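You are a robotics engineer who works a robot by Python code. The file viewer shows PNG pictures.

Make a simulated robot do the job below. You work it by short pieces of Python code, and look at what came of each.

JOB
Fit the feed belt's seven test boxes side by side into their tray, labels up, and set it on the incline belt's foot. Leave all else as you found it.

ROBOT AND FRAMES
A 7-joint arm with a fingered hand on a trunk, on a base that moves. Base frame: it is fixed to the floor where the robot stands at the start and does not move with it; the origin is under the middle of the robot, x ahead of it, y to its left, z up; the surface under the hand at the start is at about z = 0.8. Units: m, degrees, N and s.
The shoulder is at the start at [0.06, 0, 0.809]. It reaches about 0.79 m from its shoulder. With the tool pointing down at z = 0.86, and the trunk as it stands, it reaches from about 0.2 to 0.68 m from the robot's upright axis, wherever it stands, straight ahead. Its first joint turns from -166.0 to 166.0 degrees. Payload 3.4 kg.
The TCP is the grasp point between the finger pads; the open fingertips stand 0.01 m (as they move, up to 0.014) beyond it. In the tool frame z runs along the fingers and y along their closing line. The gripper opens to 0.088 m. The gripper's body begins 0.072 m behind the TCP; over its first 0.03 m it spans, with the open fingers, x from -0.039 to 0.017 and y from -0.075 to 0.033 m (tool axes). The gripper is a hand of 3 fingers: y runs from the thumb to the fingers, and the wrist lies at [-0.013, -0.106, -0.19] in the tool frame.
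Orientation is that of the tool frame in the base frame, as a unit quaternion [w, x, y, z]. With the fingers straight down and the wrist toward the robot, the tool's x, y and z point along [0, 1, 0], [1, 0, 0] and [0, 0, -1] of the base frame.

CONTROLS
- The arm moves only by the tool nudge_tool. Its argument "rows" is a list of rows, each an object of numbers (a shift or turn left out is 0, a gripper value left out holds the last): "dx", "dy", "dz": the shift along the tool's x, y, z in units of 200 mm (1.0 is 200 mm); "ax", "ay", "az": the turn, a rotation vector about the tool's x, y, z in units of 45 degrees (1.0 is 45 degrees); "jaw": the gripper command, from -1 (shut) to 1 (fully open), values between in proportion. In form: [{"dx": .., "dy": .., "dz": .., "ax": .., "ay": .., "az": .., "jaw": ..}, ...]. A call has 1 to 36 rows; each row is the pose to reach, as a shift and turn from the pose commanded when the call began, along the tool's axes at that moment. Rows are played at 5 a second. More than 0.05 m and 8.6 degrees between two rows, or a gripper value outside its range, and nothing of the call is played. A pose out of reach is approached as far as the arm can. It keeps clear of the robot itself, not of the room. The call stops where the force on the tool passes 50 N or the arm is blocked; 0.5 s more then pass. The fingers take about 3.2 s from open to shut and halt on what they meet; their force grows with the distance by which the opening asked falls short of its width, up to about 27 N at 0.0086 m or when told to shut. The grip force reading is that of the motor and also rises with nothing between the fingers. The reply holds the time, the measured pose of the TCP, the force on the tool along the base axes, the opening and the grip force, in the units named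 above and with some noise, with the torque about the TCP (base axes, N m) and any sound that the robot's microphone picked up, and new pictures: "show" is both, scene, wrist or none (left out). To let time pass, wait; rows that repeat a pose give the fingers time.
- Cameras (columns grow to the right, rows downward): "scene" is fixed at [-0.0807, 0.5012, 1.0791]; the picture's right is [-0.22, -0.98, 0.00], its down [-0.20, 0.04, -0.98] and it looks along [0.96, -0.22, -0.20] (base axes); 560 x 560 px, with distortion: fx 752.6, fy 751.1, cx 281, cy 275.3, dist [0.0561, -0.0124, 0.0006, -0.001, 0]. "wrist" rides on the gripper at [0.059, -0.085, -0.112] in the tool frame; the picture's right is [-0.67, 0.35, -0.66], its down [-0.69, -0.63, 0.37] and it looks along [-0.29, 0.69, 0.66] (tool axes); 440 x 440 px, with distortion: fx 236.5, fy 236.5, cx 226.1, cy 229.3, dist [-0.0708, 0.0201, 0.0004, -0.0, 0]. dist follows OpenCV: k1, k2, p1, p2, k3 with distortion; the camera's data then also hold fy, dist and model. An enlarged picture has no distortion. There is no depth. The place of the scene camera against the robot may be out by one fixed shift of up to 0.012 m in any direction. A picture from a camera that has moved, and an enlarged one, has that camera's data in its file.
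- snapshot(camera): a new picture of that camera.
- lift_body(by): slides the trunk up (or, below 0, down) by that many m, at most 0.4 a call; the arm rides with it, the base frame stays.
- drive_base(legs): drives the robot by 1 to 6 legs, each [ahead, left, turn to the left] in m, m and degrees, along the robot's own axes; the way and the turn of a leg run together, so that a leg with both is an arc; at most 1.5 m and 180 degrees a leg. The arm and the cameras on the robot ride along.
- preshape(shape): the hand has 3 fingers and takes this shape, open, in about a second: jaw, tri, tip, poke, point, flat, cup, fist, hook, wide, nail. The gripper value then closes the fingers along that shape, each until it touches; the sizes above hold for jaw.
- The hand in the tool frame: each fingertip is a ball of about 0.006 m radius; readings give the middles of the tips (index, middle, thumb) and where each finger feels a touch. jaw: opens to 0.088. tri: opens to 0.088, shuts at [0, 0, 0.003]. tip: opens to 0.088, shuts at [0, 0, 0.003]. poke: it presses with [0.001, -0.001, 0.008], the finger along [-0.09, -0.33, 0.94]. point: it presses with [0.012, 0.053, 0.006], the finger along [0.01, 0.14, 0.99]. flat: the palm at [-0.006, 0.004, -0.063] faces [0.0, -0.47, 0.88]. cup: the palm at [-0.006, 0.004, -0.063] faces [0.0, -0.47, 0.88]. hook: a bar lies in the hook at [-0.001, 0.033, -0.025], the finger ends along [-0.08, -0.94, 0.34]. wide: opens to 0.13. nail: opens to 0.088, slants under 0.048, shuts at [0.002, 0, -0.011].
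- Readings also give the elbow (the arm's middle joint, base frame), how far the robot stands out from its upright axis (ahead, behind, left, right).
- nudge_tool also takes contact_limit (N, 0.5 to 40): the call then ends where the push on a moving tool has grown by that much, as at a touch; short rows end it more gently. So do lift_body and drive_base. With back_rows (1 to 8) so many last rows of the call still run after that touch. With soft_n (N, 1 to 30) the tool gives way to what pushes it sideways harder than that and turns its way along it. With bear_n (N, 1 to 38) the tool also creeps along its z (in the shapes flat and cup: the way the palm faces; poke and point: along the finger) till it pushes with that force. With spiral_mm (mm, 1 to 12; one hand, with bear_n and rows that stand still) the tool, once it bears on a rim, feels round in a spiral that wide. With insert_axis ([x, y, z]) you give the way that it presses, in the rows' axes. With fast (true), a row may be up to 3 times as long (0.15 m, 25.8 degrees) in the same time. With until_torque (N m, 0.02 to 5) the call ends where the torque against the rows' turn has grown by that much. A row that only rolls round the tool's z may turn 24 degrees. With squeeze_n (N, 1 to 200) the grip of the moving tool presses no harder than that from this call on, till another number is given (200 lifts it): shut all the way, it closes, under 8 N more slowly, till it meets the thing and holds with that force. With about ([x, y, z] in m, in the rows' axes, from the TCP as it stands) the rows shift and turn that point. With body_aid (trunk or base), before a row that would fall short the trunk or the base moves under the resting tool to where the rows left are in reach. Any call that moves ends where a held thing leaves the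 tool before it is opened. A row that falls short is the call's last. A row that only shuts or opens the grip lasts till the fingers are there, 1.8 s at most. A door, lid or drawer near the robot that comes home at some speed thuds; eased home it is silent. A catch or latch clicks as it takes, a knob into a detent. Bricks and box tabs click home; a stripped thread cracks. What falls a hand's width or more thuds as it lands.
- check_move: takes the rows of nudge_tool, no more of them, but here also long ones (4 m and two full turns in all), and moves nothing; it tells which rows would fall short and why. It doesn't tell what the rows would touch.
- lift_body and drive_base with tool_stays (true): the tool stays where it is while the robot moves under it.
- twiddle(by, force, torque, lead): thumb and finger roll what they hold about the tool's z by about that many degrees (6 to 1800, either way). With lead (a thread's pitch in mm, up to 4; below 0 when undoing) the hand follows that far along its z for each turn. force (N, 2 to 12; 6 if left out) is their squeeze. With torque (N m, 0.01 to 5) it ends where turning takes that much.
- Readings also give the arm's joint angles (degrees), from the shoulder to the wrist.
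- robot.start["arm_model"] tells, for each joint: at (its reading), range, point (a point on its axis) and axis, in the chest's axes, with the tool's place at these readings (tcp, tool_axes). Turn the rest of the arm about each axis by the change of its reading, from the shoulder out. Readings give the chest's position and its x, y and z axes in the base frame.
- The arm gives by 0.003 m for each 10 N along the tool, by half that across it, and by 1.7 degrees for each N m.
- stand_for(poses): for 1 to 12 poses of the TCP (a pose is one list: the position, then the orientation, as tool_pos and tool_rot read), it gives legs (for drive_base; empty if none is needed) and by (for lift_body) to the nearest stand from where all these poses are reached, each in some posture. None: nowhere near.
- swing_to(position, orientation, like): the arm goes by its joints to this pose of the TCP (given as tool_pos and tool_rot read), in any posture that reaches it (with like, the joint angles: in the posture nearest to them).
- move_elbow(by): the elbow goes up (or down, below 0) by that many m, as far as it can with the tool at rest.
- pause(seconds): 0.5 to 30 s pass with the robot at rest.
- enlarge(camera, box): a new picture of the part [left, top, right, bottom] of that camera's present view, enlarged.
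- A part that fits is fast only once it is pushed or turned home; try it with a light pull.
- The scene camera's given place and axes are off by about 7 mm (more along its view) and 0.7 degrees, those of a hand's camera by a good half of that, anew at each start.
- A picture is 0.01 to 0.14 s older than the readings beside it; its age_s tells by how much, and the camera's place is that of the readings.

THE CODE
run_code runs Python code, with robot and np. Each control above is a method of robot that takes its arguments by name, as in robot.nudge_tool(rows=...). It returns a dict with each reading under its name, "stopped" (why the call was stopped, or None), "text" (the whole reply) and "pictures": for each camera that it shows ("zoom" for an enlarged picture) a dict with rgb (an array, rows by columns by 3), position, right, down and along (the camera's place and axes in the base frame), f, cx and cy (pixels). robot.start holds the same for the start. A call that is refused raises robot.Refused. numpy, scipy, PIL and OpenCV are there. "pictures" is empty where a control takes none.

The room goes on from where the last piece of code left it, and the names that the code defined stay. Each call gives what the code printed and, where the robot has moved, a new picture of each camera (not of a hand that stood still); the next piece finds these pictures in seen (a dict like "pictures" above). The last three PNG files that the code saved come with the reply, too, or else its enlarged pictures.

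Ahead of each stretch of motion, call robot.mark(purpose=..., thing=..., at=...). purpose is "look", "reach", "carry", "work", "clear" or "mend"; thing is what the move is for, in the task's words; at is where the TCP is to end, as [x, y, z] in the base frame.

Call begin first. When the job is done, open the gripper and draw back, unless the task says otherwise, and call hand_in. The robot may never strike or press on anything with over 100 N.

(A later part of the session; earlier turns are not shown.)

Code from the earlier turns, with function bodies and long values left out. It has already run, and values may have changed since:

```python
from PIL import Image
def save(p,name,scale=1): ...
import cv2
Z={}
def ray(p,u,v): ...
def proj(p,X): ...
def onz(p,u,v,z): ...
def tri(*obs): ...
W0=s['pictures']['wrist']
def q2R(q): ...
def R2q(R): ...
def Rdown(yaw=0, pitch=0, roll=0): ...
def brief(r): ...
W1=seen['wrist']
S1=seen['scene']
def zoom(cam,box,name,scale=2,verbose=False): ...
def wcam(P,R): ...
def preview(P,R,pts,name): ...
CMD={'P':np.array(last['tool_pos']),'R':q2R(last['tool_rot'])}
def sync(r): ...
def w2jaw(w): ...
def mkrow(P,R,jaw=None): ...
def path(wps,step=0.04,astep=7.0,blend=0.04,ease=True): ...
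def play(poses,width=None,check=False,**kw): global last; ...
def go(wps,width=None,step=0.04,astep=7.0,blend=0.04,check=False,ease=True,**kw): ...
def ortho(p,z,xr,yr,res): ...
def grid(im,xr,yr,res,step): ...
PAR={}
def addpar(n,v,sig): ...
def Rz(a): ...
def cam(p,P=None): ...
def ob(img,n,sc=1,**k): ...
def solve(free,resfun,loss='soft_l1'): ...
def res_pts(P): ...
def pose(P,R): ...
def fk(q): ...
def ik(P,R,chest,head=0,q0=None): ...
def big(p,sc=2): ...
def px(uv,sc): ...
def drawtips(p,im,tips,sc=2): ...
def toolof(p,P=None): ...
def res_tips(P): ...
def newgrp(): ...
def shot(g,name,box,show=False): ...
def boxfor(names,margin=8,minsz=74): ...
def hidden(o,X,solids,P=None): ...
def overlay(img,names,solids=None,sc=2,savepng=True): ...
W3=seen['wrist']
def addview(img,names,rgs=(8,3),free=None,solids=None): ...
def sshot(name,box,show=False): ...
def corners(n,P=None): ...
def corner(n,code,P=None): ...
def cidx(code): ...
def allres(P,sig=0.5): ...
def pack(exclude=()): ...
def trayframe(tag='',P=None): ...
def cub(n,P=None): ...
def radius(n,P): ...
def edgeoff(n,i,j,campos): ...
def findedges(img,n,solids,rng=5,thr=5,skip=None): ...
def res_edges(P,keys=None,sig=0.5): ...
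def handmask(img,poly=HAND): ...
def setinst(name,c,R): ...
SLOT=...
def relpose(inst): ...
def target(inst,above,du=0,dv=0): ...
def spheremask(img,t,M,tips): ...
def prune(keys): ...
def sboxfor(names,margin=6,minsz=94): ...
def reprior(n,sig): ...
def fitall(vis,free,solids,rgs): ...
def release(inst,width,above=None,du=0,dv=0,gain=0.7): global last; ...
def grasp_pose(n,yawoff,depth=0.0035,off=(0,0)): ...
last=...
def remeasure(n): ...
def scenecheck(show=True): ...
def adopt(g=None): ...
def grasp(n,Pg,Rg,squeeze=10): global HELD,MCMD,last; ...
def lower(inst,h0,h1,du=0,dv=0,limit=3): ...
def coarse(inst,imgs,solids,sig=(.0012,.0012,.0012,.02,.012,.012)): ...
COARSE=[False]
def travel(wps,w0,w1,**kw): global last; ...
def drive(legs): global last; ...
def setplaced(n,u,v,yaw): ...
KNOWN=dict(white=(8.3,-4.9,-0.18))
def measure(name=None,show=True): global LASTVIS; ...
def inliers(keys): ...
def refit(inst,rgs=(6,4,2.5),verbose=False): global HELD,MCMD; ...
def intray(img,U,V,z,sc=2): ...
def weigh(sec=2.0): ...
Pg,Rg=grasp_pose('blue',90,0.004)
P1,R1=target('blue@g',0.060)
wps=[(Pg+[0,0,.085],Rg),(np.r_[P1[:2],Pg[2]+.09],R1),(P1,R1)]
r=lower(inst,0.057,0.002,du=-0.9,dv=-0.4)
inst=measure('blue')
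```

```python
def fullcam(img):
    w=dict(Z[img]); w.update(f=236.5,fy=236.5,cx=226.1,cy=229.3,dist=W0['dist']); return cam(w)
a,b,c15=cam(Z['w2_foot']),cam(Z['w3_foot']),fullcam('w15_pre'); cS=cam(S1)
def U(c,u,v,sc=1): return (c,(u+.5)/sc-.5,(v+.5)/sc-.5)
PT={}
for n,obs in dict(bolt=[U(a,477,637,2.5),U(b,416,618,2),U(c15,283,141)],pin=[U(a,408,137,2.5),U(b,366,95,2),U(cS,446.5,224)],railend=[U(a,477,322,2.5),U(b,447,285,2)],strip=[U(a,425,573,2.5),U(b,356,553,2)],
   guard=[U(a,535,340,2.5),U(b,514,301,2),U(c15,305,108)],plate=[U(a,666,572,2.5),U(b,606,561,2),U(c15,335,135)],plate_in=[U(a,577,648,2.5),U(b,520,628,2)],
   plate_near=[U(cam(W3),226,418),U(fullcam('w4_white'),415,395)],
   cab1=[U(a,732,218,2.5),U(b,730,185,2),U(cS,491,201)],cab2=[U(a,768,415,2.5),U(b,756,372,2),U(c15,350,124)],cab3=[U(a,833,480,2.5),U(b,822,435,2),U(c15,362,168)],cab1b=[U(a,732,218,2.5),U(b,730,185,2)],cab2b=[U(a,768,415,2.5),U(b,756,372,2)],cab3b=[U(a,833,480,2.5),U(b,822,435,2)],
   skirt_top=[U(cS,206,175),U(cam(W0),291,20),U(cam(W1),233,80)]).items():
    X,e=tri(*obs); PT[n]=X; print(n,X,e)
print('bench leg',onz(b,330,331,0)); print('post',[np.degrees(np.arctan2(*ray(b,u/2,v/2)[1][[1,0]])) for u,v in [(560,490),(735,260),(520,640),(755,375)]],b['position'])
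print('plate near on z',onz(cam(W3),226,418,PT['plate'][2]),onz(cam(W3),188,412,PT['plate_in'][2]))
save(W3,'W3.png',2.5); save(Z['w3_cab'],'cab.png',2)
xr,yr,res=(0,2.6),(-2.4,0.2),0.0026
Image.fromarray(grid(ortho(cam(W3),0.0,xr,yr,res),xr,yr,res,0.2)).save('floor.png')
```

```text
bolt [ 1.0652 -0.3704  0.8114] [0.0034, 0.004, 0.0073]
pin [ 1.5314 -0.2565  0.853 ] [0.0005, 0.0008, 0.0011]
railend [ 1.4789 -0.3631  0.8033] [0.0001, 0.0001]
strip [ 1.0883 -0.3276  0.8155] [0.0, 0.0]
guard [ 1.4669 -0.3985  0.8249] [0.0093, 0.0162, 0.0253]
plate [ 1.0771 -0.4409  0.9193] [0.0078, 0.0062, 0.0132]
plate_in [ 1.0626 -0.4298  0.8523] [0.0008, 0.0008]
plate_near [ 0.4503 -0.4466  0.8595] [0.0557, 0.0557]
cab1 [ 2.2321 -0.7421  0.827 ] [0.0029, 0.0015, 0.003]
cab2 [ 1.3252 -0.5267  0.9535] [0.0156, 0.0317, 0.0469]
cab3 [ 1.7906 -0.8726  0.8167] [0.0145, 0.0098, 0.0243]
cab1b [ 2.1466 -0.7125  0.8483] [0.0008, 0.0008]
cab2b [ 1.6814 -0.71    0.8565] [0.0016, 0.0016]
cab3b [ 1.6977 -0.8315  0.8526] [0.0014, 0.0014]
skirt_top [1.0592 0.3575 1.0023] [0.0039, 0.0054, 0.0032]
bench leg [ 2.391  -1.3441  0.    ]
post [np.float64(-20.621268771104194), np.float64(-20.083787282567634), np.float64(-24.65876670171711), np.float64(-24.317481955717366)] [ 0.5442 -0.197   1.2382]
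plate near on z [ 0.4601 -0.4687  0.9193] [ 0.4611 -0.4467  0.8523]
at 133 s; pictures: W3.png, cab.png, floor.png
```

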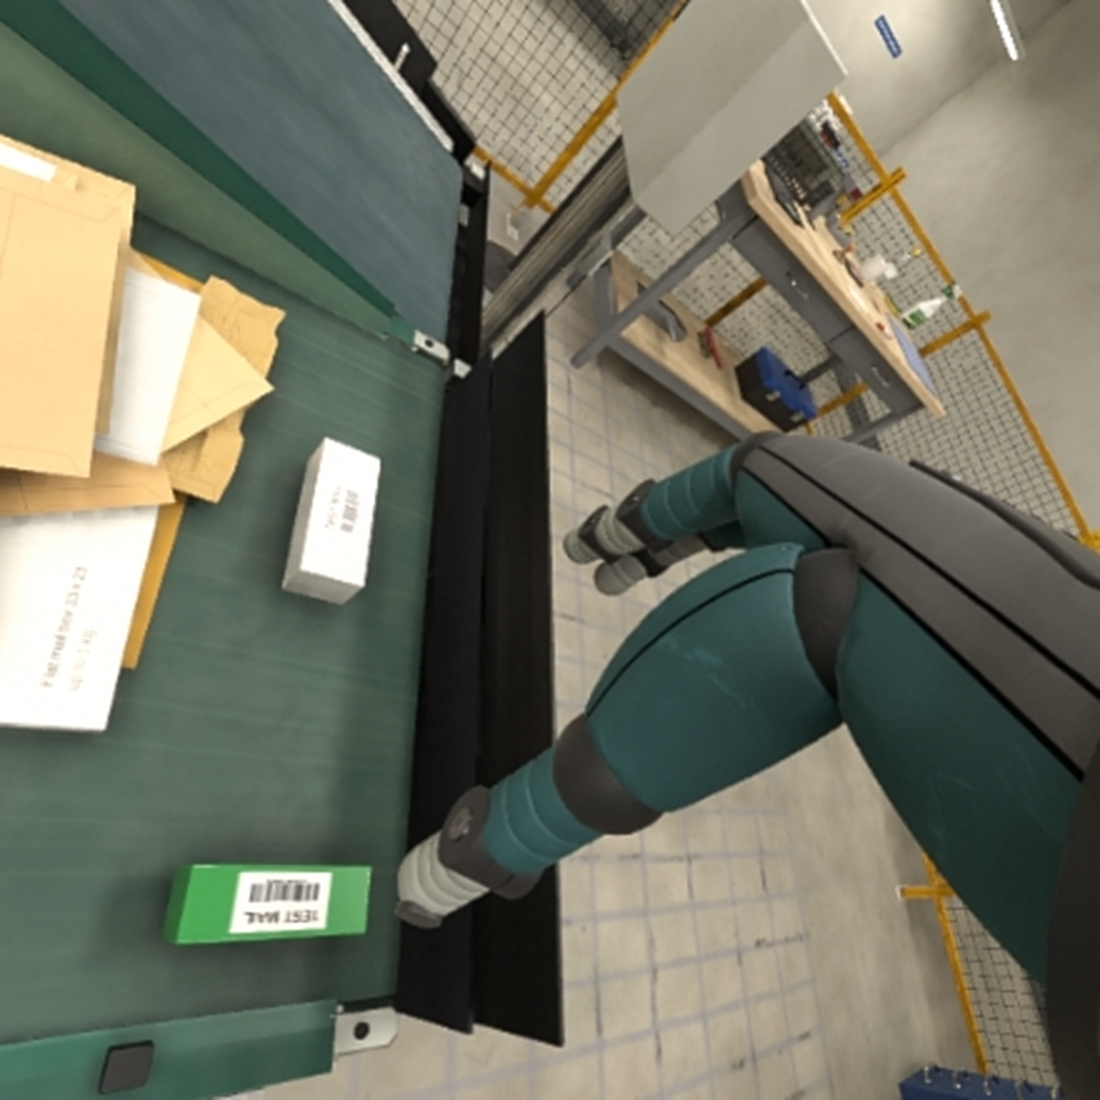

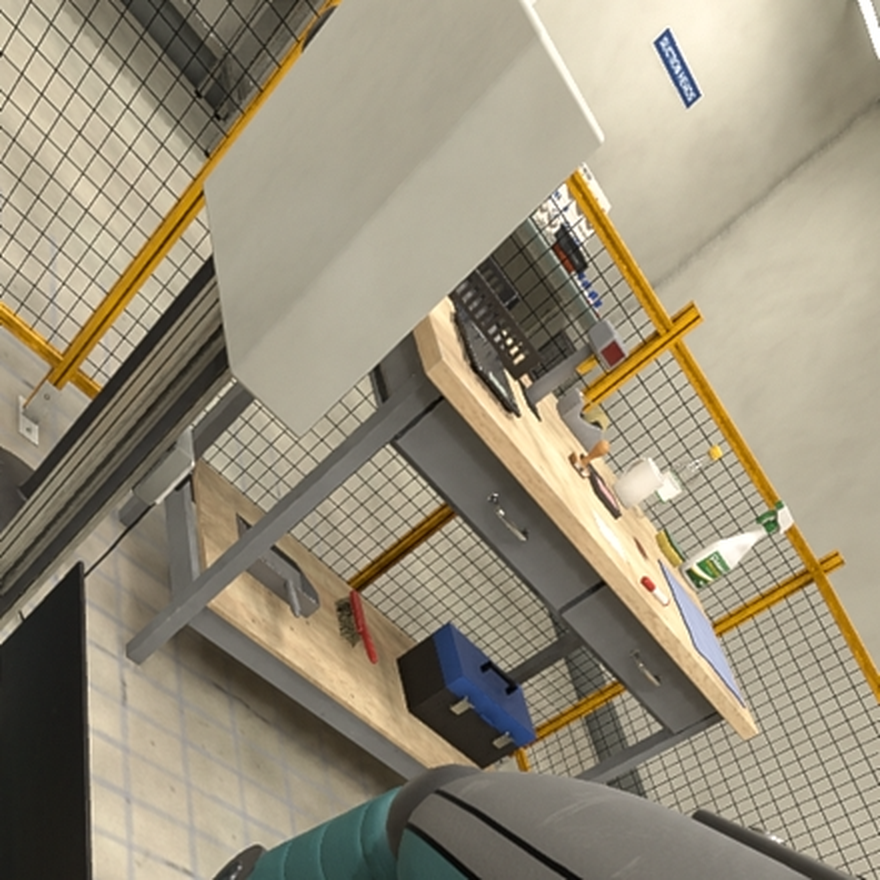

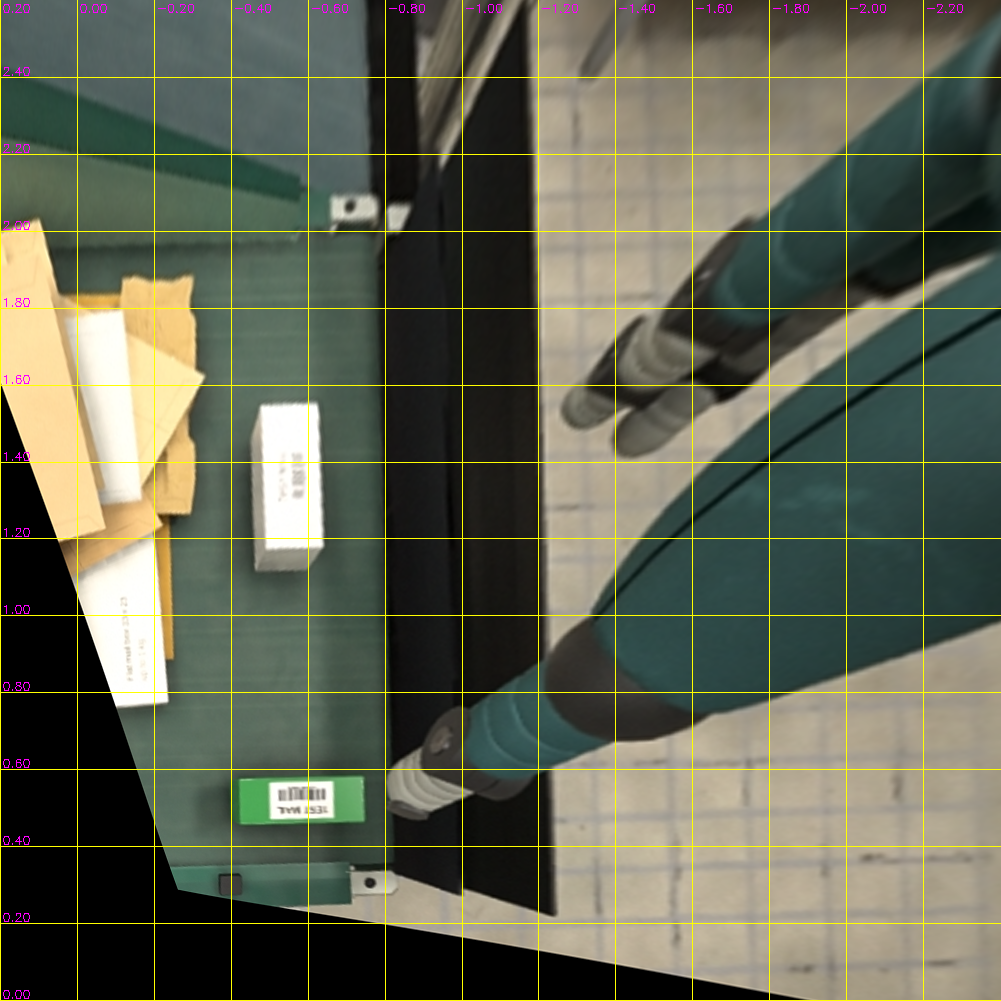

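```python
c25=fullcam('w25_pre'); c4=fullcam('w4_white'); print(c25['position'],c4['position'])
for n,uv in [('stripe',(218,435)),('stripe',(255,345)),('cardboard',(290,322)),('cardboard',(322,333)),('fencepost',(327,340)),('fence',(331,436)),('rack',(300,165)),('bin',(300,150))]:
    print('w25',n,onz(c25,*uv,0))
for n,uv in [('gatepost',(240,42)),('gatepost2',(305,120)),('bin',(350,160)),('sign',(323,20))]:
    o,d=ray(c4,*uv); print('w4',n,np.degrees(np.arctan2(d[1],d[0])).round(1),np.degrees(np.arcsin(d[2])).round(1),onz(c4,*uv,0))
f=cam(Z['w2_floor'])
for n,uv in [('post',(548,480)),('fence',(612,512)),('fence',(685,745)),('blue',(558,775)),('blue',(598,742))]:
    print('w2',n,onz(f,uv[0]/2,uv[1]/2,0))
l=cam(Z['w5_left'])
for n,uv in [('gate bottom',(0,28)),('gate bottom',(385,372)),('stripe',(0,410)),('stripe',(400,305)),('plate',(25,140))]:
    print('w5',n,onz(l,uv[0]/2,uv[1]/2,0),onz(l,uv[0]/2,uv[1]/2,0.12))
for n,obs in dict(guard=[U(a,535,340,2.5),U(b,514,301,2)],plate=[U(a,666,572,2.5),U(b,606,561,2)],bolt=[U(a,477,637,2.5),U(b,416,618,2)],block=[U(a,519,686,2.5),U(b,470,661,2)]).items(): print(n,*tri(*obs))
```

```text
[ 0.5889 -0.0232  0.9992] [ 0.8447 -0.2336  0.9899]
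w25 stripe [-0.2889 -0.1237 -0.    ]
w25 stripe [-0.3622 -0.5762  0.    ]
w25 cardboard [-0.6249 -0.8802  0.    ]
w25 cardboard [-1.0269 -1.0231 -0.    ]
w25 fencepost [-1.1049 -1.0062  0.    ]
w25 fence [-1.2164 -0.405   0.    ]
w25 rack [-0.3577 -2.854  -0.    ]
w25 bin [-0.2945 -3.202   0.    ]
w4 gatepost -76.0 -13.0 [ 1.8843 -4.3927  0.    ]
w4 gatepost2 -96.6 -14.4 [ 0.4031 -4.0518  0.    ]
w4 bin -109.6 -12.5 [-0.6578 -4.4479  0.    ]
w4 sign -85.8 -1.3 [  4.1549 -45.1      0.    ]
w2 post [ 0.4784 -3.2227  0.    ]
w2 fence [ 0.3918 -3.6545  0.    ]
w2 fence [-0.212  -3.6999  0.    ]
w2 blue [-0.162  -2.8346 -0.    ]
w2 blue [-0.1323 -3.1069  0.    ]
w5 gate bottom [-1.0792  1.3007  0.    ] [-0.9019  1.1648  0.12  ]
w5 gate bottom [-0.3136  1.3056  0.    ] [-0.2179  1.1692  0.12  ]
w5 stripe [-0.4114  0.7283  0.    ] [-0.3053  0.6535  0.12  ]
w5 stripe [-0.438   1.4843  0.    ] [-0.329   1.3288  0.12  ]
w5 plate [-0.85    1.1411  0.    ] [-0.6971  1.0222  0.12  ]
guard [ 1.5556 -0.432   0.7961] [0.0007, 0.0007]
plate [ 1.0479 -0.4322  0.9383] [0.0015, 0.0015]
bolt [ 1.0709 -0.3758  0.8092] [0.0002, 0.0002]
block [ 1.0927 -0.4325  0.7822] [0.0011, 0.0011]
at 133 s; pictures: none, as the robot has not moved
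```

```python
r=release(inst,0.066)
assert r['grasp_force']<2 and not r['stopped']
KNOWN.update(blue=(-82.1,-27.6,-0.1))
o,Rt_=trayframe(); ya=np.degrees(PAR['tray'][2])
Rg=Rdown(ya+90,0,-8); Pg=o+Rt_@[-.1325,0.001,.028]; print(Rg.apply([0,0,1]),Pg)
robot.mark(purpose='reach',thing='tray (near handle)',at=list(Pg))
travel([(CMD['P']+[0,0,.04],CMD['R']),(Pg+[-.008,0,.085],Rg),(Pg+[-.004,0,.032],Rg)],0.066,0.046,blend=0.02)
measure(None)
t,M=toolof(Z[LASTVIS[1][0]+'_tray']); o,Rt_=trayframe(); print([((t+M@np.array(f)-o)@Rt_*1000).round(1) for f in last['fingertips']])
```

```text
released None 0.0661 0.0 [0.1, -0.3, -0.4] None []
[ 0.1391  0.0044 -0.9903] [0.555  0.488  0.8287]
stopped None; clock 138.1; tool_pos [0.5509, 0.4883, 0.8608]; tool_rot [0.066, -0.015, 0.998, 0.0]; ft_force [0.4, -0.5, 1.0]; torque [0.0, -0.01, -0.02]; grip_width 0.0457; grasp_force 0.1; joint angles [40.2, 40.4, 71.2, 118.2, -10.7, 27.1, -66.6]; elbow [0.3677, 0.1669, 1.202]; robot x, y, heading [0.1505, 0.2594, -0.0]; chest position [0.1496, 0.2613, 1.0095]; stands out [0.445, 0.266, 0.286, 0.267]; 
w34 scores [183, 182, 180, 180, 125, 123] pose corr [-0.0006  0.0009  0.0004  0.0001  0.0019  0.0005] tray [0.6875 0.4908 0.0286]
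white@p    bottom centre u,v,z=[ 8.4 -5.   4.4] yaw -0.41 lean(u,v) [-0.01 -0.01]  u[-51.8 68.5] v[-29.4 19.3] top 45.5
orange@p   bottom centre u,v,z=[-20.9 -53.    4.4] yaw -0.36 lean(u,v) [0. 0.]  u[-52.2 10.3] v[-74.6 -31.3] top 53.4
green@p    bottom centre u,v,z=[90.8 22.7  3.7] yaw 0.91 lean(u,v) [-0.15  0.15]  u[71.0 110.5] v[-29.1 74.6] top 49.1
yellow@p   bottom centre u,v,z=[36.1 48.2  4.3] yaw 0.41 lean(u,v) [-0.03  0.02]  u[1.5 70.6] v[21.4 75.1] top 61.4
purple@p   bottom centre u,v,z=[ 71.4 -51.9   3.8] yaw 1.00 lean(u,v) [-0.07 -0.04]  u[33.2 109.5] v[-74.1 -29.8] top 61.1
red@p      bottom centre u,v,z=[-67.7  48.7   4.2] yaw 0.12 lean(u,v) [0.02 0.01]  u[-110.0 -25.4] v[22.0 75.5] top 57.3
blue@p     bottom centre u,v,z=[-81.3 -27.7   3.8] yaw -0.25 lean(u,v) [-0.07  0.13]  u[-109.4 -53.3] v[-74.2 18.8] top 69.3
[array([-141.4,   30.9,   57. ]), array([-127.6,   31.2,   58.7]), array([-136.1,  -26.6,   58.9])]
at 138 s; pictures: scene, wrist, w34_tray_ov.png, w34_s1_ov.png, w34_s2_ov.png
```

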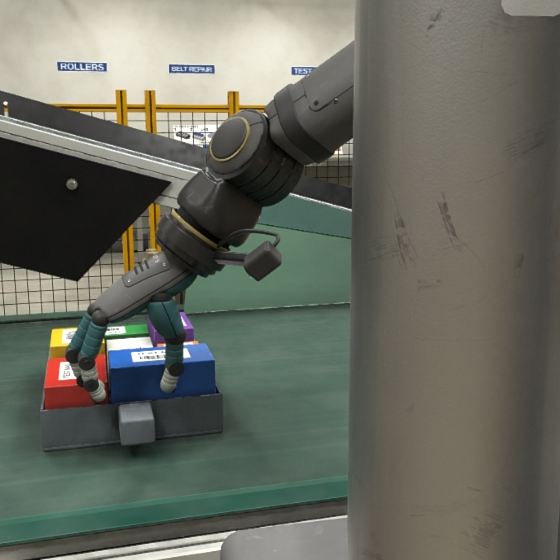

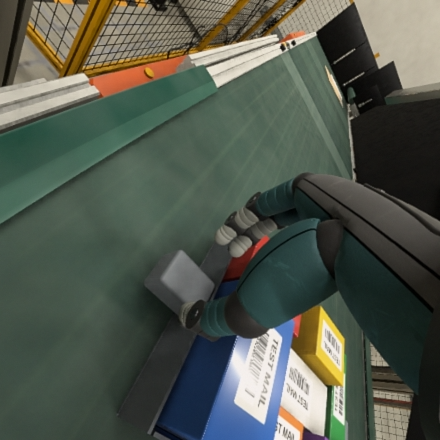

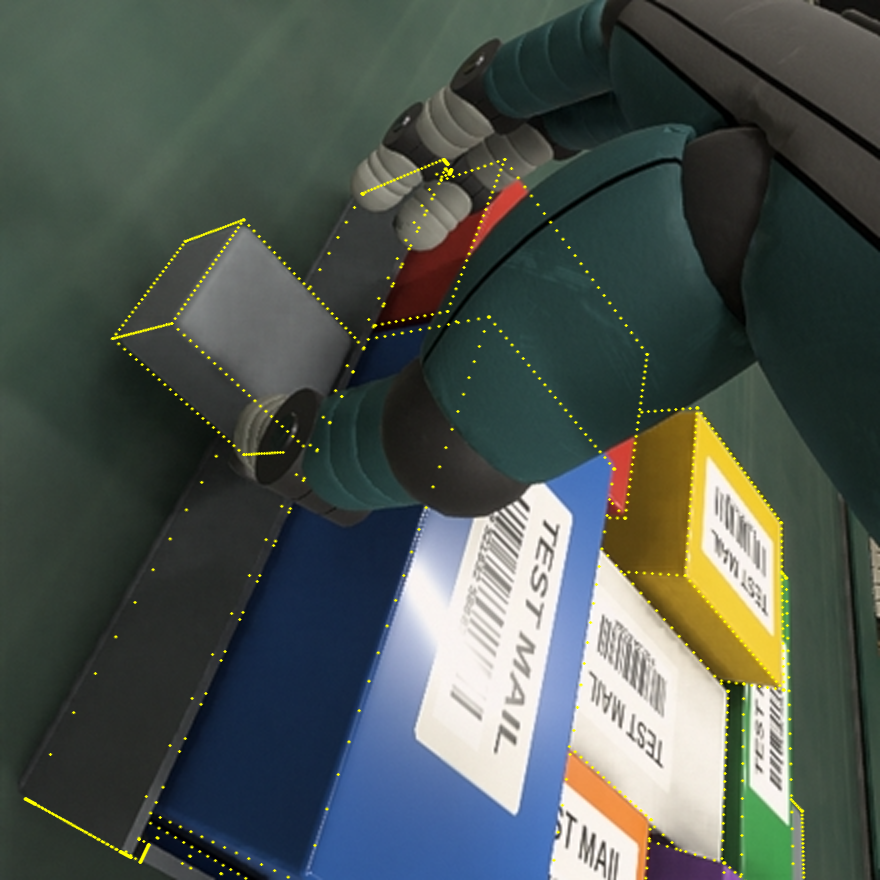

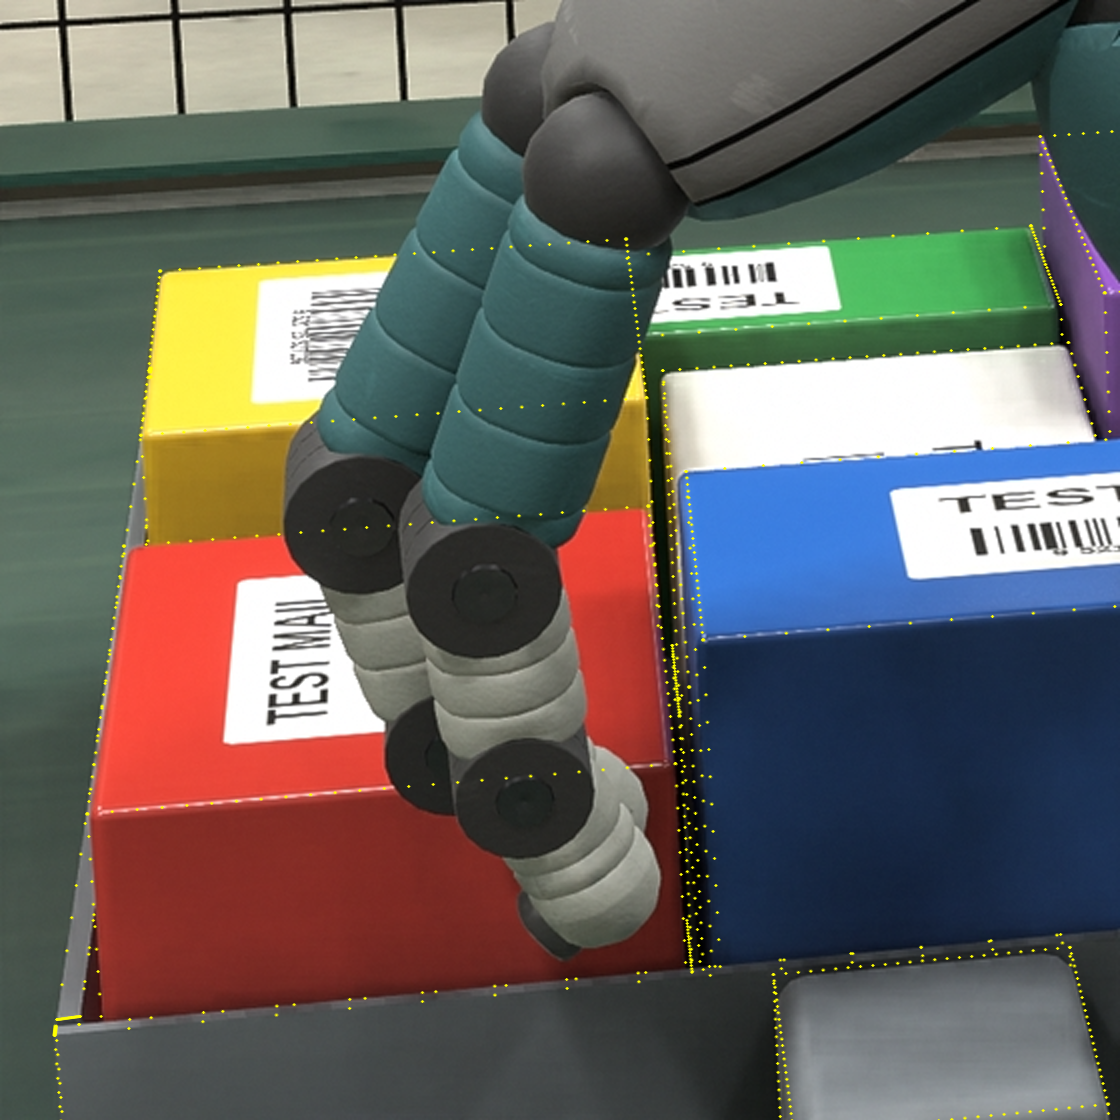

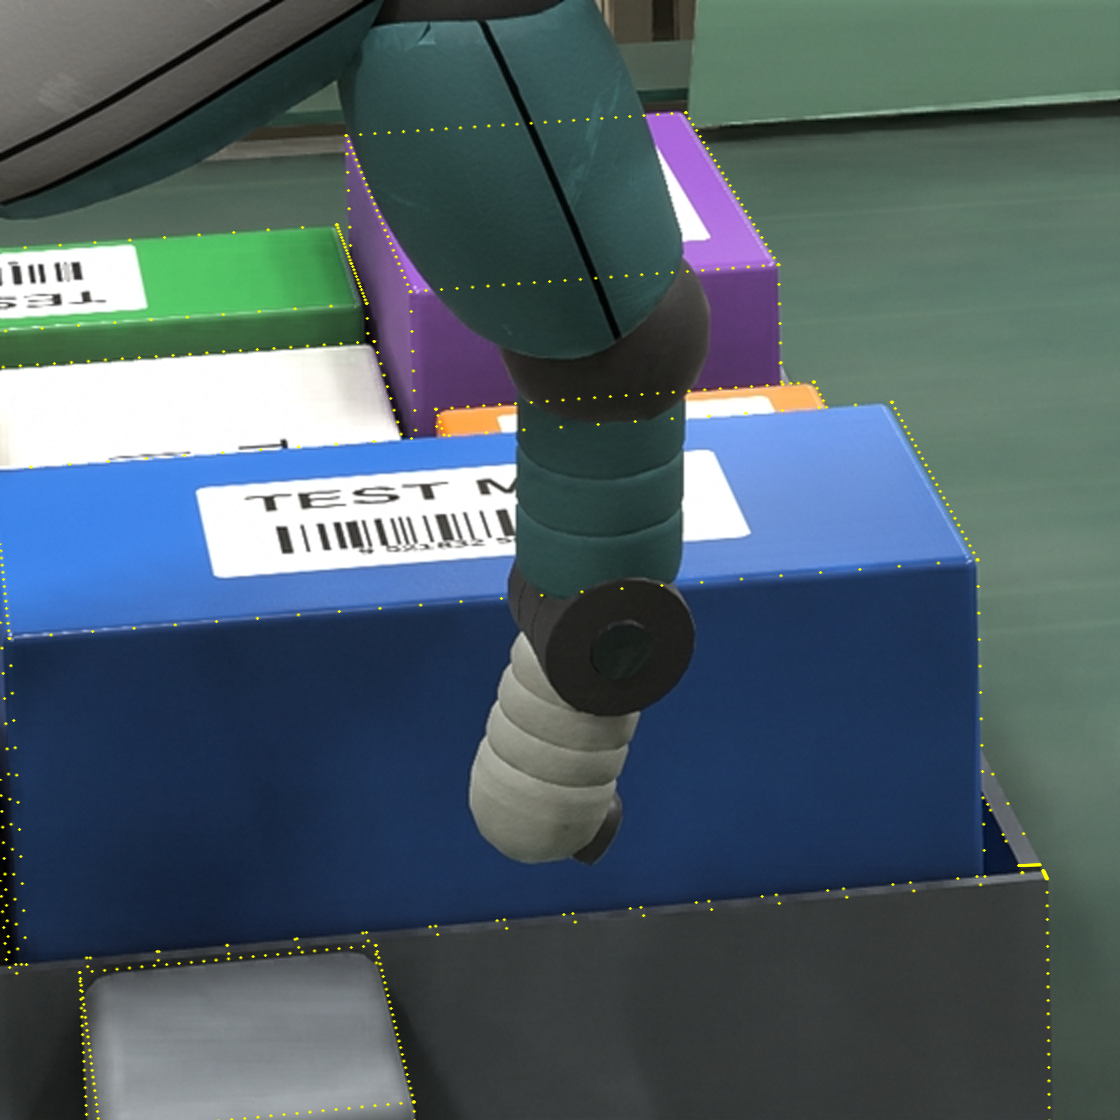

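```python
adopt(); o,Rt_=trayframe(); Pg=o+Rt_@[-.1305,0.0005,.028]
robot.mark(purpose='reach',thing='tray (near handle)',at=list(Pg))
ps=path([(Pg,Rg)],step=0.022)
r=robot.nudge_tool(rows=[mkrow(P,R) for P,R in ps]+[mkrow(Pg,Rg,-1)]*3,squeeze_n=200); last=r; CMD['P'],CMD['R']=Pg,Rg; print(r['text'])
assert not r['stopped'] and r['grasp_force']>10
sshot('g0',[85,345,195,455],True)
robot.mark(purpose='carry',thing='tray with the seven boxes',at=list(Pg+[0,0,.1]))
r=play([(Pg+[0,0,z],Rg) for z in (.003,.008,.014,.02,.024)]); print(r['text'])
sshot('g1',[25,255,235,465],True)
```

```text
clock: 141.1
tool_pos: [0.5577, 0.4856, 0.8284]
tool_rot: [0.07, -0.018, 0.997, -0.001]
ft_force: [0.8, 2.6, 0.4]
mean force: [-0.01, 1.33, 0.29]
torque: [0.02, -0.01, -0.05]
grip_width: 0.0198
grasp_force: 27.3
shape: jaw
fingertips: [[0.0064, 0.0164, 0.0034], [-0.0087, 0.0175, 0.0033], [0.0012, -0.0165, 0.0019]]
touch: [[0.007, 0.0138, 0.0027], [-0.0093, 0.0139, 0.0025], [0.0015, -0.0146, 0.0022]]
joint angles: [36.0, 44.4, 65.2, 117.6, -13.8, 23.2, -68.1]
elbow: [0.3849, 0.1715, 1.1853]
joints allow a turn about the tool's z of: [360.0, -160.0]
trunk travel left (down, up): [-0.483, 0.107]
robot x, y, heading: [0.1505, 0.2594, -0.0]
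stands out: [0.45, 0.266, 0.277, 0.267]
chest position: [0.1497, 0.2615, 1.0095]
chest axes: [[1.0, -0.0041, 0.0001], [0.0041, 1.0, -0.0008], [-0.0001, 0.0008, 1.0]]
clock: 142.6
tool_pos: [0.5578, 0.4836, 0.8509]
tool_rot: [0.07, -0.017, 0.997, 0.002]
ft_force: [1.8, -1.3, -3.6]
torque: [0.01, 0.03, -0.05]
grip_width: 0.0195
grasp_force: 26.9
shape: jaw
fingertips: [[0.0056, 0.0156, 0.0028], [-0.0087, 0.0175, 0.0033], [-0.0002, -0.0181, 0.0019]]
touch: [[0.006, 0.0141, 0.0034], [-0.0088, 0.014, 0.0032], [0.0013, -0.0141, 0.0023]]
joint angles: [39.2, 42.4, 69.2, 117.4, -12.1, 26.1, -67.9]
elbow: [0.3728, 0.1659, 1.193]
joints allow a turn about the tool's z of: [360.0, -160.0]
trunk travel left (down, up): [-0.483, 0.107]
robot x, y, heading: [0.1505, 0.2594, -0.0]
stands out: [0.451, 0.266, 0.277, 0.267]
chest position: [0.15, 0.2614, 1.0094]
chest axes: [[1.0, -0.0041, -0.0002], [0.0041, 1.0, -0.0007], [0.0002, 0.0007, 1.0]]
at 143 s; pictures: scene, wrist, g0.png, g1.png
```

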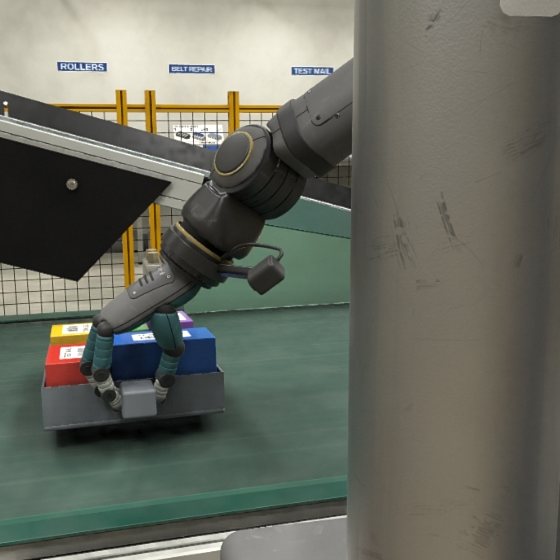

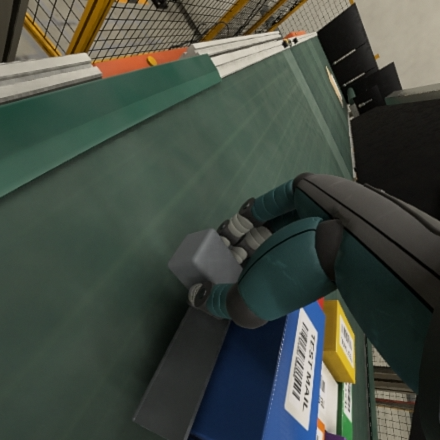

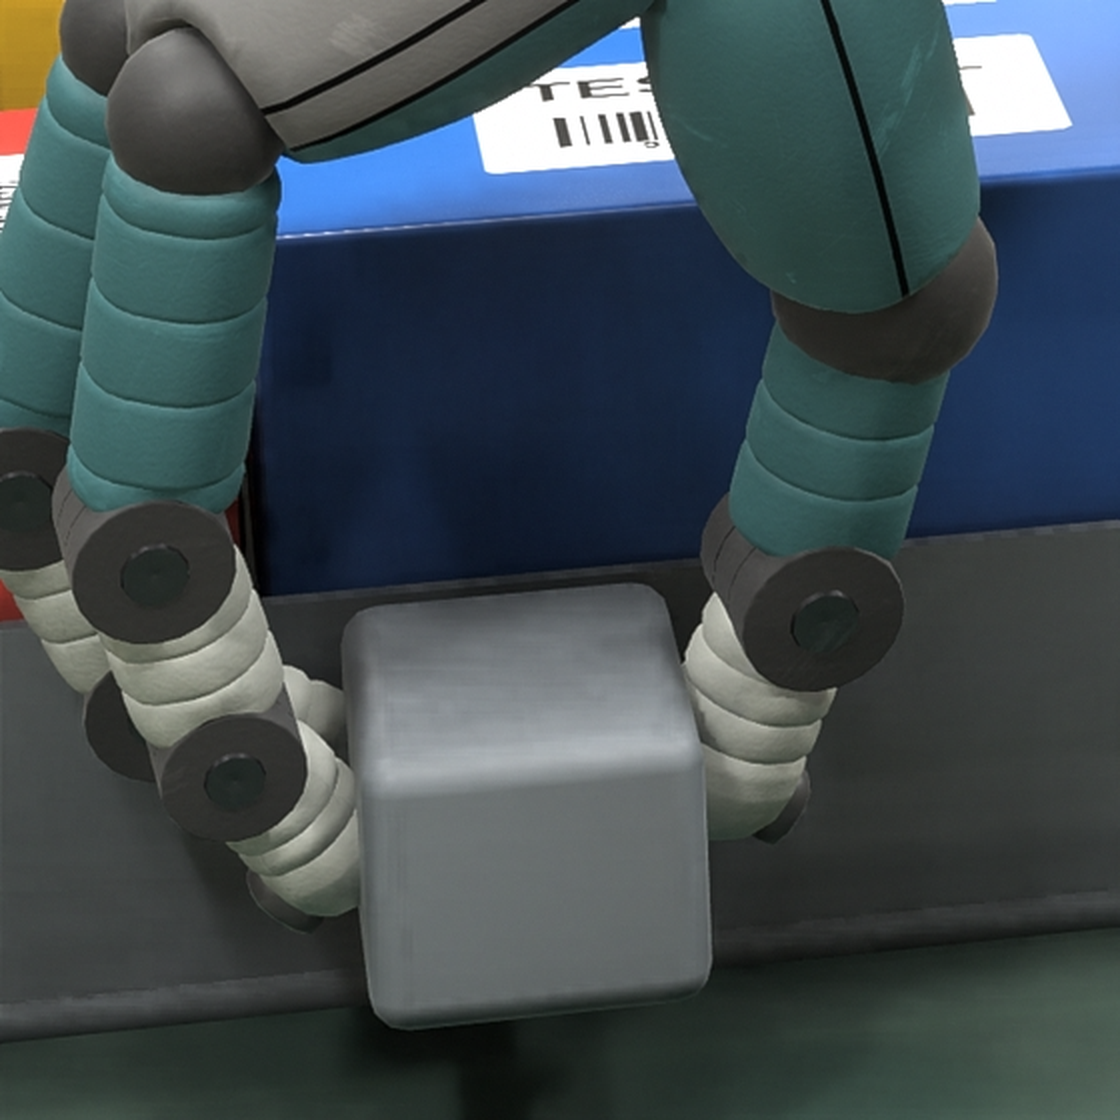

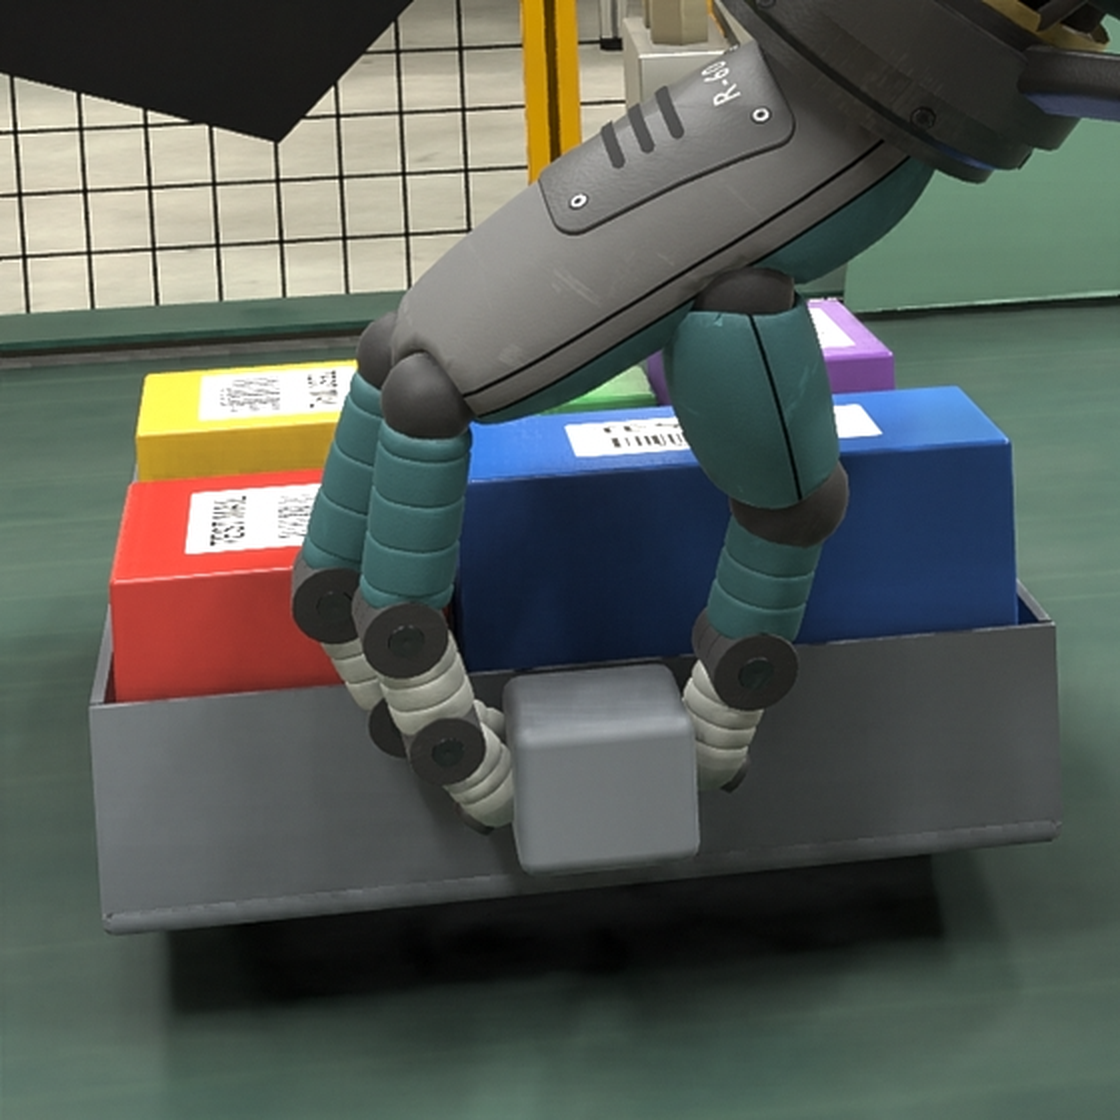

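```python
T=[]
for k in range(6):
    r_=robot.pause(seconds=0.5); T.append(list(r_['mean force'])+list(r_['torque']))
T=np.array(T); print(T,T.mean(0)); print(r_['text']); last=r_
sshot('g2',[25,255,235,465])
def tinst(tag,v): addpar('tray'+tag,v,[.01,.01,.01,.05,.05,.05]); return [n+'@'+tag for n in ['wN','wF','wL','wR','lugN']]
o,Rt_=trayframe(); th=np.radians(5.3); piv=o+Rt_@[.112,0,0]; o1=piv+Rt_@cv2.Rodrigues(np.array([0,th,0]))[0]@[-.112,0,0]
for img in('g1','g2'):
    ns=tinst(img,[o1[0],o1[1]-.002,o1[2],PAR['tray'][2]+.016,0,th]); spheremask(img,np.array(last['tool_pos']),q2R(last['tool_rot']).as_matrix(),last['fingertips'])
    print(fitall({img:ns},['tray'+img],ns,(8,5,3))[1],PAR['tray'+img]); o_,R_=trayframe(img); print(o_+R_@[-.13,0,.026],o_+R_@[.112,0,0])
overlay('g2',ns,ns);
d=np.abs(np.asarray(Z['g1']['rgb']).astype(int)-np.asarray(Z['g2']['rgb']).astype(int)); Image.fromarray(np.clip(d*4,0,255).astype('uint8')).save('diff.png')
```

```text
[[ 1.71 -0.02 -3.5   0.01  0.06 -0.03]
 [ 1.67  0.19 -3.5  -0.05  0.03 -0.01]
 [ 2.15  0.   -3.4  -0.02  0.05 -0.04]
 [ 1.98  0.14 -3.83 -0.04  0.05 -0.02]
 [ 1.8   0.41 -3.57 -0.05  0.08 -0.04]
 [ 1.85 -0.03 -3.09 -0.03  0.06 -0.02]] [ 1.86    0.115  -3.4817 -0.03    0.055  -0.0267]
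clock: 145.6
tool_pos: [0.5577, 0.4836, 0.8509]
tool_rot: [0.07, -0.017, 0.997, 0.002]
ft_force: [1.4, -0.1, -3.1]
mean force: [1.85, -0.03, -3.09]
torque: [-0.03, 0.06, -0.02]
grip_width: 0.0195
grasp_force: 27.4
shape: jaw
fingertips: [[0.0056, 0.0156, 0.0028], [-0.0087, 0.0175, 0.0033], [0.0012, -0.0181, 0.0012]]
touch: [[0.0062, 0.0143, 0.003], [-0.0087, 0.0138, 0.0026], [0.0009, -0.0143, 0.0016]]
joint angles: [39.2, 42.4, 69.2, 117.4, -12.1, 26.2, -67.9]
elbow: [0.3728, 0.1659, 1.193]
trunk travel left (down, up): [-0.483, 0.107]
robot x, y, heading: [0.1505, 0.2594, -0.0]
stands out: [0.451, 0.266, 0.277, 0.267]
chest position: [0.15, 0.2614, 1.0095]
chest axes: [[1.0, -0.0041, -0.0002], [0.0041, 1.0, -0.0007], [0.0002, 0.0007, 1.0]]
1.7889550267487075 [ 0.688   0.4902  0.8122  0.0406 -0.002   0.0749]
[0.5604 0.4851 0.8478] [0.7996 0.4947 0.8038]
0.4647662333094812 [ 0.7043  0.4899  0.8092  0.0429 -0.0008  0.0555]
[0.5761 0.4844 0.8424] [0.816  0.4947 0.803 ]
at 146 s; pictures: scene, wrist, g2_ov.png, diff.png
```

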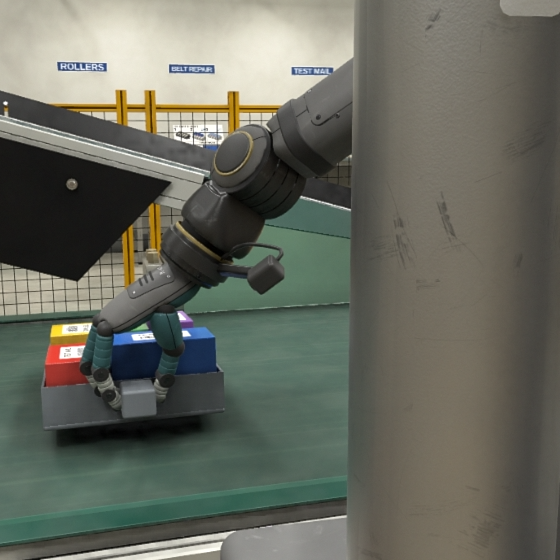

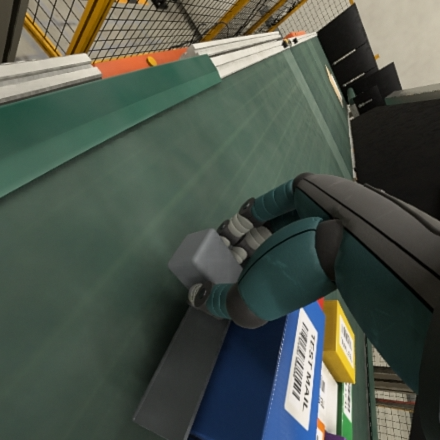

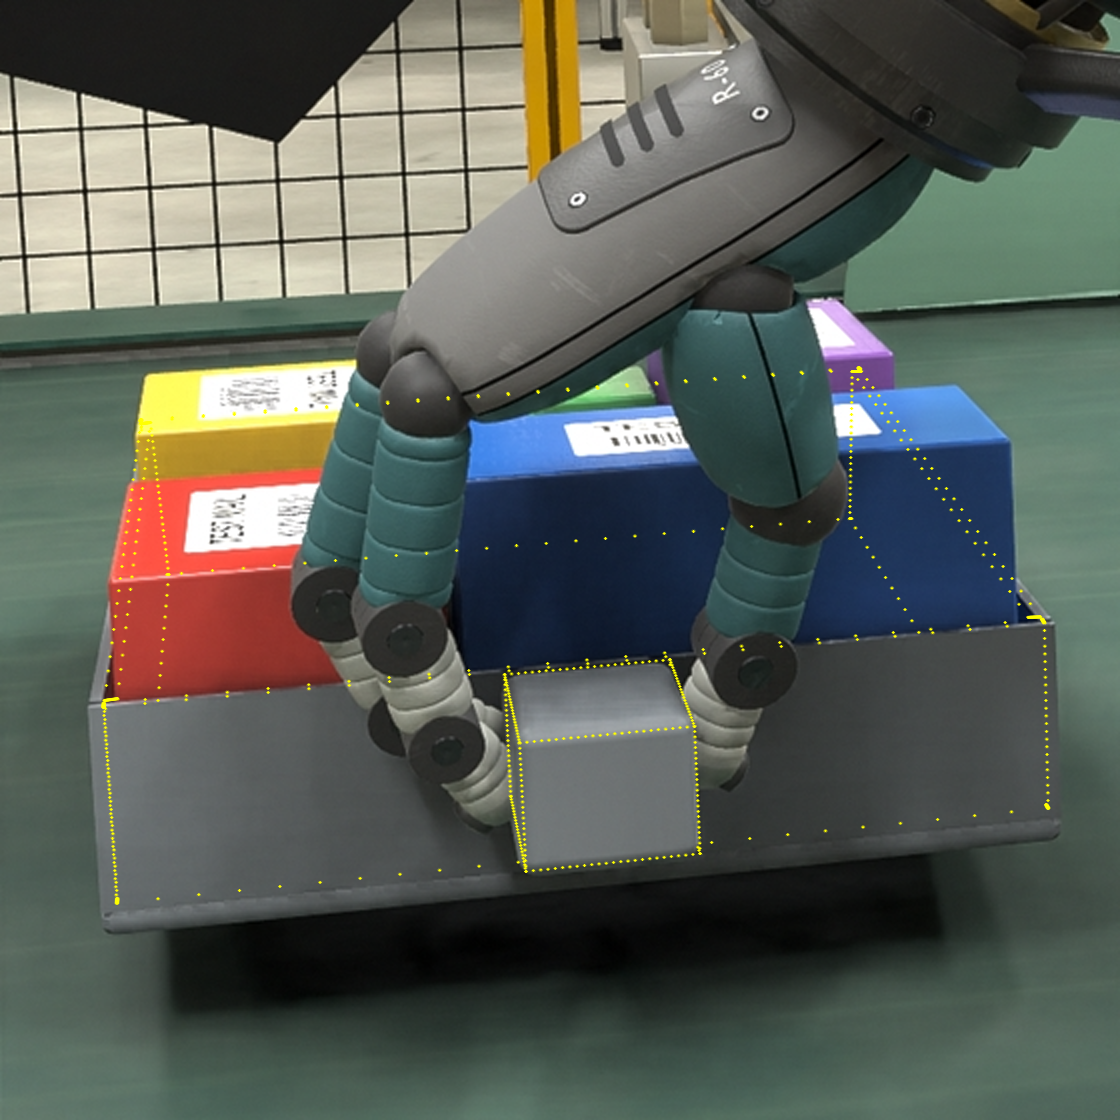

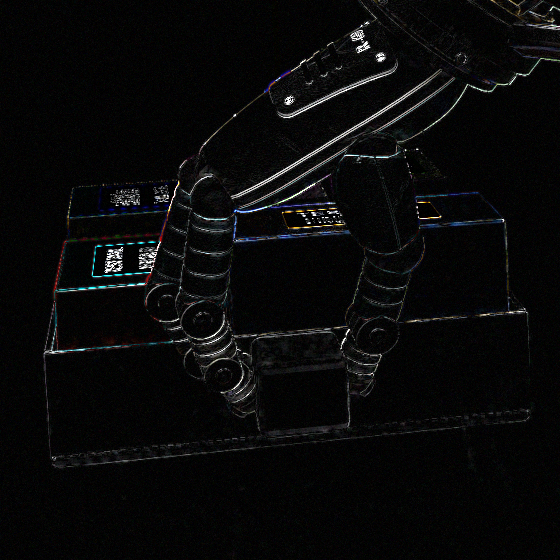

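```python
robot.mark(purpose='mend',thing='tray (set its end back down to grip it anew)',at=list(Pg))
r=play([(Pg+[0,0,z],Rg) for z in (.021,.015,.009,.0055)]); brief(r)
for sq in (8,5,3.5,2.8,2.3,1.9,1.6,1.3,1.0):
    r=robot.nudge_tool(rows=[dict(jaw=-1)]*2,squeeze_n=sq); last=r
    print(sq,r['stopped'],r['grasp_force'],r['grip_width'],r.get('mean force'),r['torque'],r['tool_pos'],r['clock'])
    if r['stopped'] or r.get('mean force',r['ft_force'])[2]>-1.9: break
```

```text
stopped None; clock 146.8; tool_pos [0.5564, 0.4863, 0.8335]; tool_rot [0.07, -0.017, 0.997, 0.002]; ft_force [-2.2, -0.3, -3.5]; torque [-0.02, 0.03, -0.01]; grip_width 0.0195; grasp_force 26.9; joint angles [37.1, 44.2, 66.4, 117.7, -13.4, 23.8, -68.3]; elbow [0.3845, 0.1706, 1.1868]; robot x, y, heading [0.1505, 0.2594, -0.0]; chest position [0.1495, 0.2615, 1.0095]; stands out [0.45, 0.266, 0.277, 0.267]; 
8 None 9.1 0.0216 [-2.26, 0.28, -2.6] [0.02, 0.0, 0.07] [0.5562, 0.4854, 0.8335] 147.8
5 None 5.1 0.0228 [-1.8, 0.15, -2.88] [-0.03, 0.01, 0.07] [0.5564, 0.4854, 0.8334] 148.6
3.5 None 3.5 0.0224 [-1.36, 0.33, -2.79] [-0.05, 0.01, 0.02] [0.5565, 0.4854, 0.8334] 149.1
2.8 None 3.4 0.0229 [-1.24, 0.26, -2.41] [0.01, 0.02, 0.06] [0.5565, 0.4854, 0.8334] 149.6
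2.3 None 2.6 0.0244 [-0.65, 0.38, -2.99] [0.02, 0.03, 0.0] [0.5566, 0.4854, 0.8334] 150.3
1.9 None 1.9 0.0241 [-0.91, 0.3, -2.8] [-0.02, -0.01, 0.0] [0.5566, 0.4854, 0.8334] 150.8
1.6 None 1.6 0.0235 [-0.87, 0.21, -2.26] [-0.01, 0.0, 0.0] [0.5567, 0.4854, 0.8335] 151.5
1.3 None 1.5 0.0226 [-0.33, 0.31, -2.23] [0.0, 0.02, -0.01] [0.5567, 0.4854, 0.8337] 152.0
1.0 None 1.6 0.0229 [-0.72, -0.29, -1.57] [0.02, -0.02, -0.02] [0.5567, 0.4854, 0.8337] 152.5
at 153 s; pictures: scene, wrist
```

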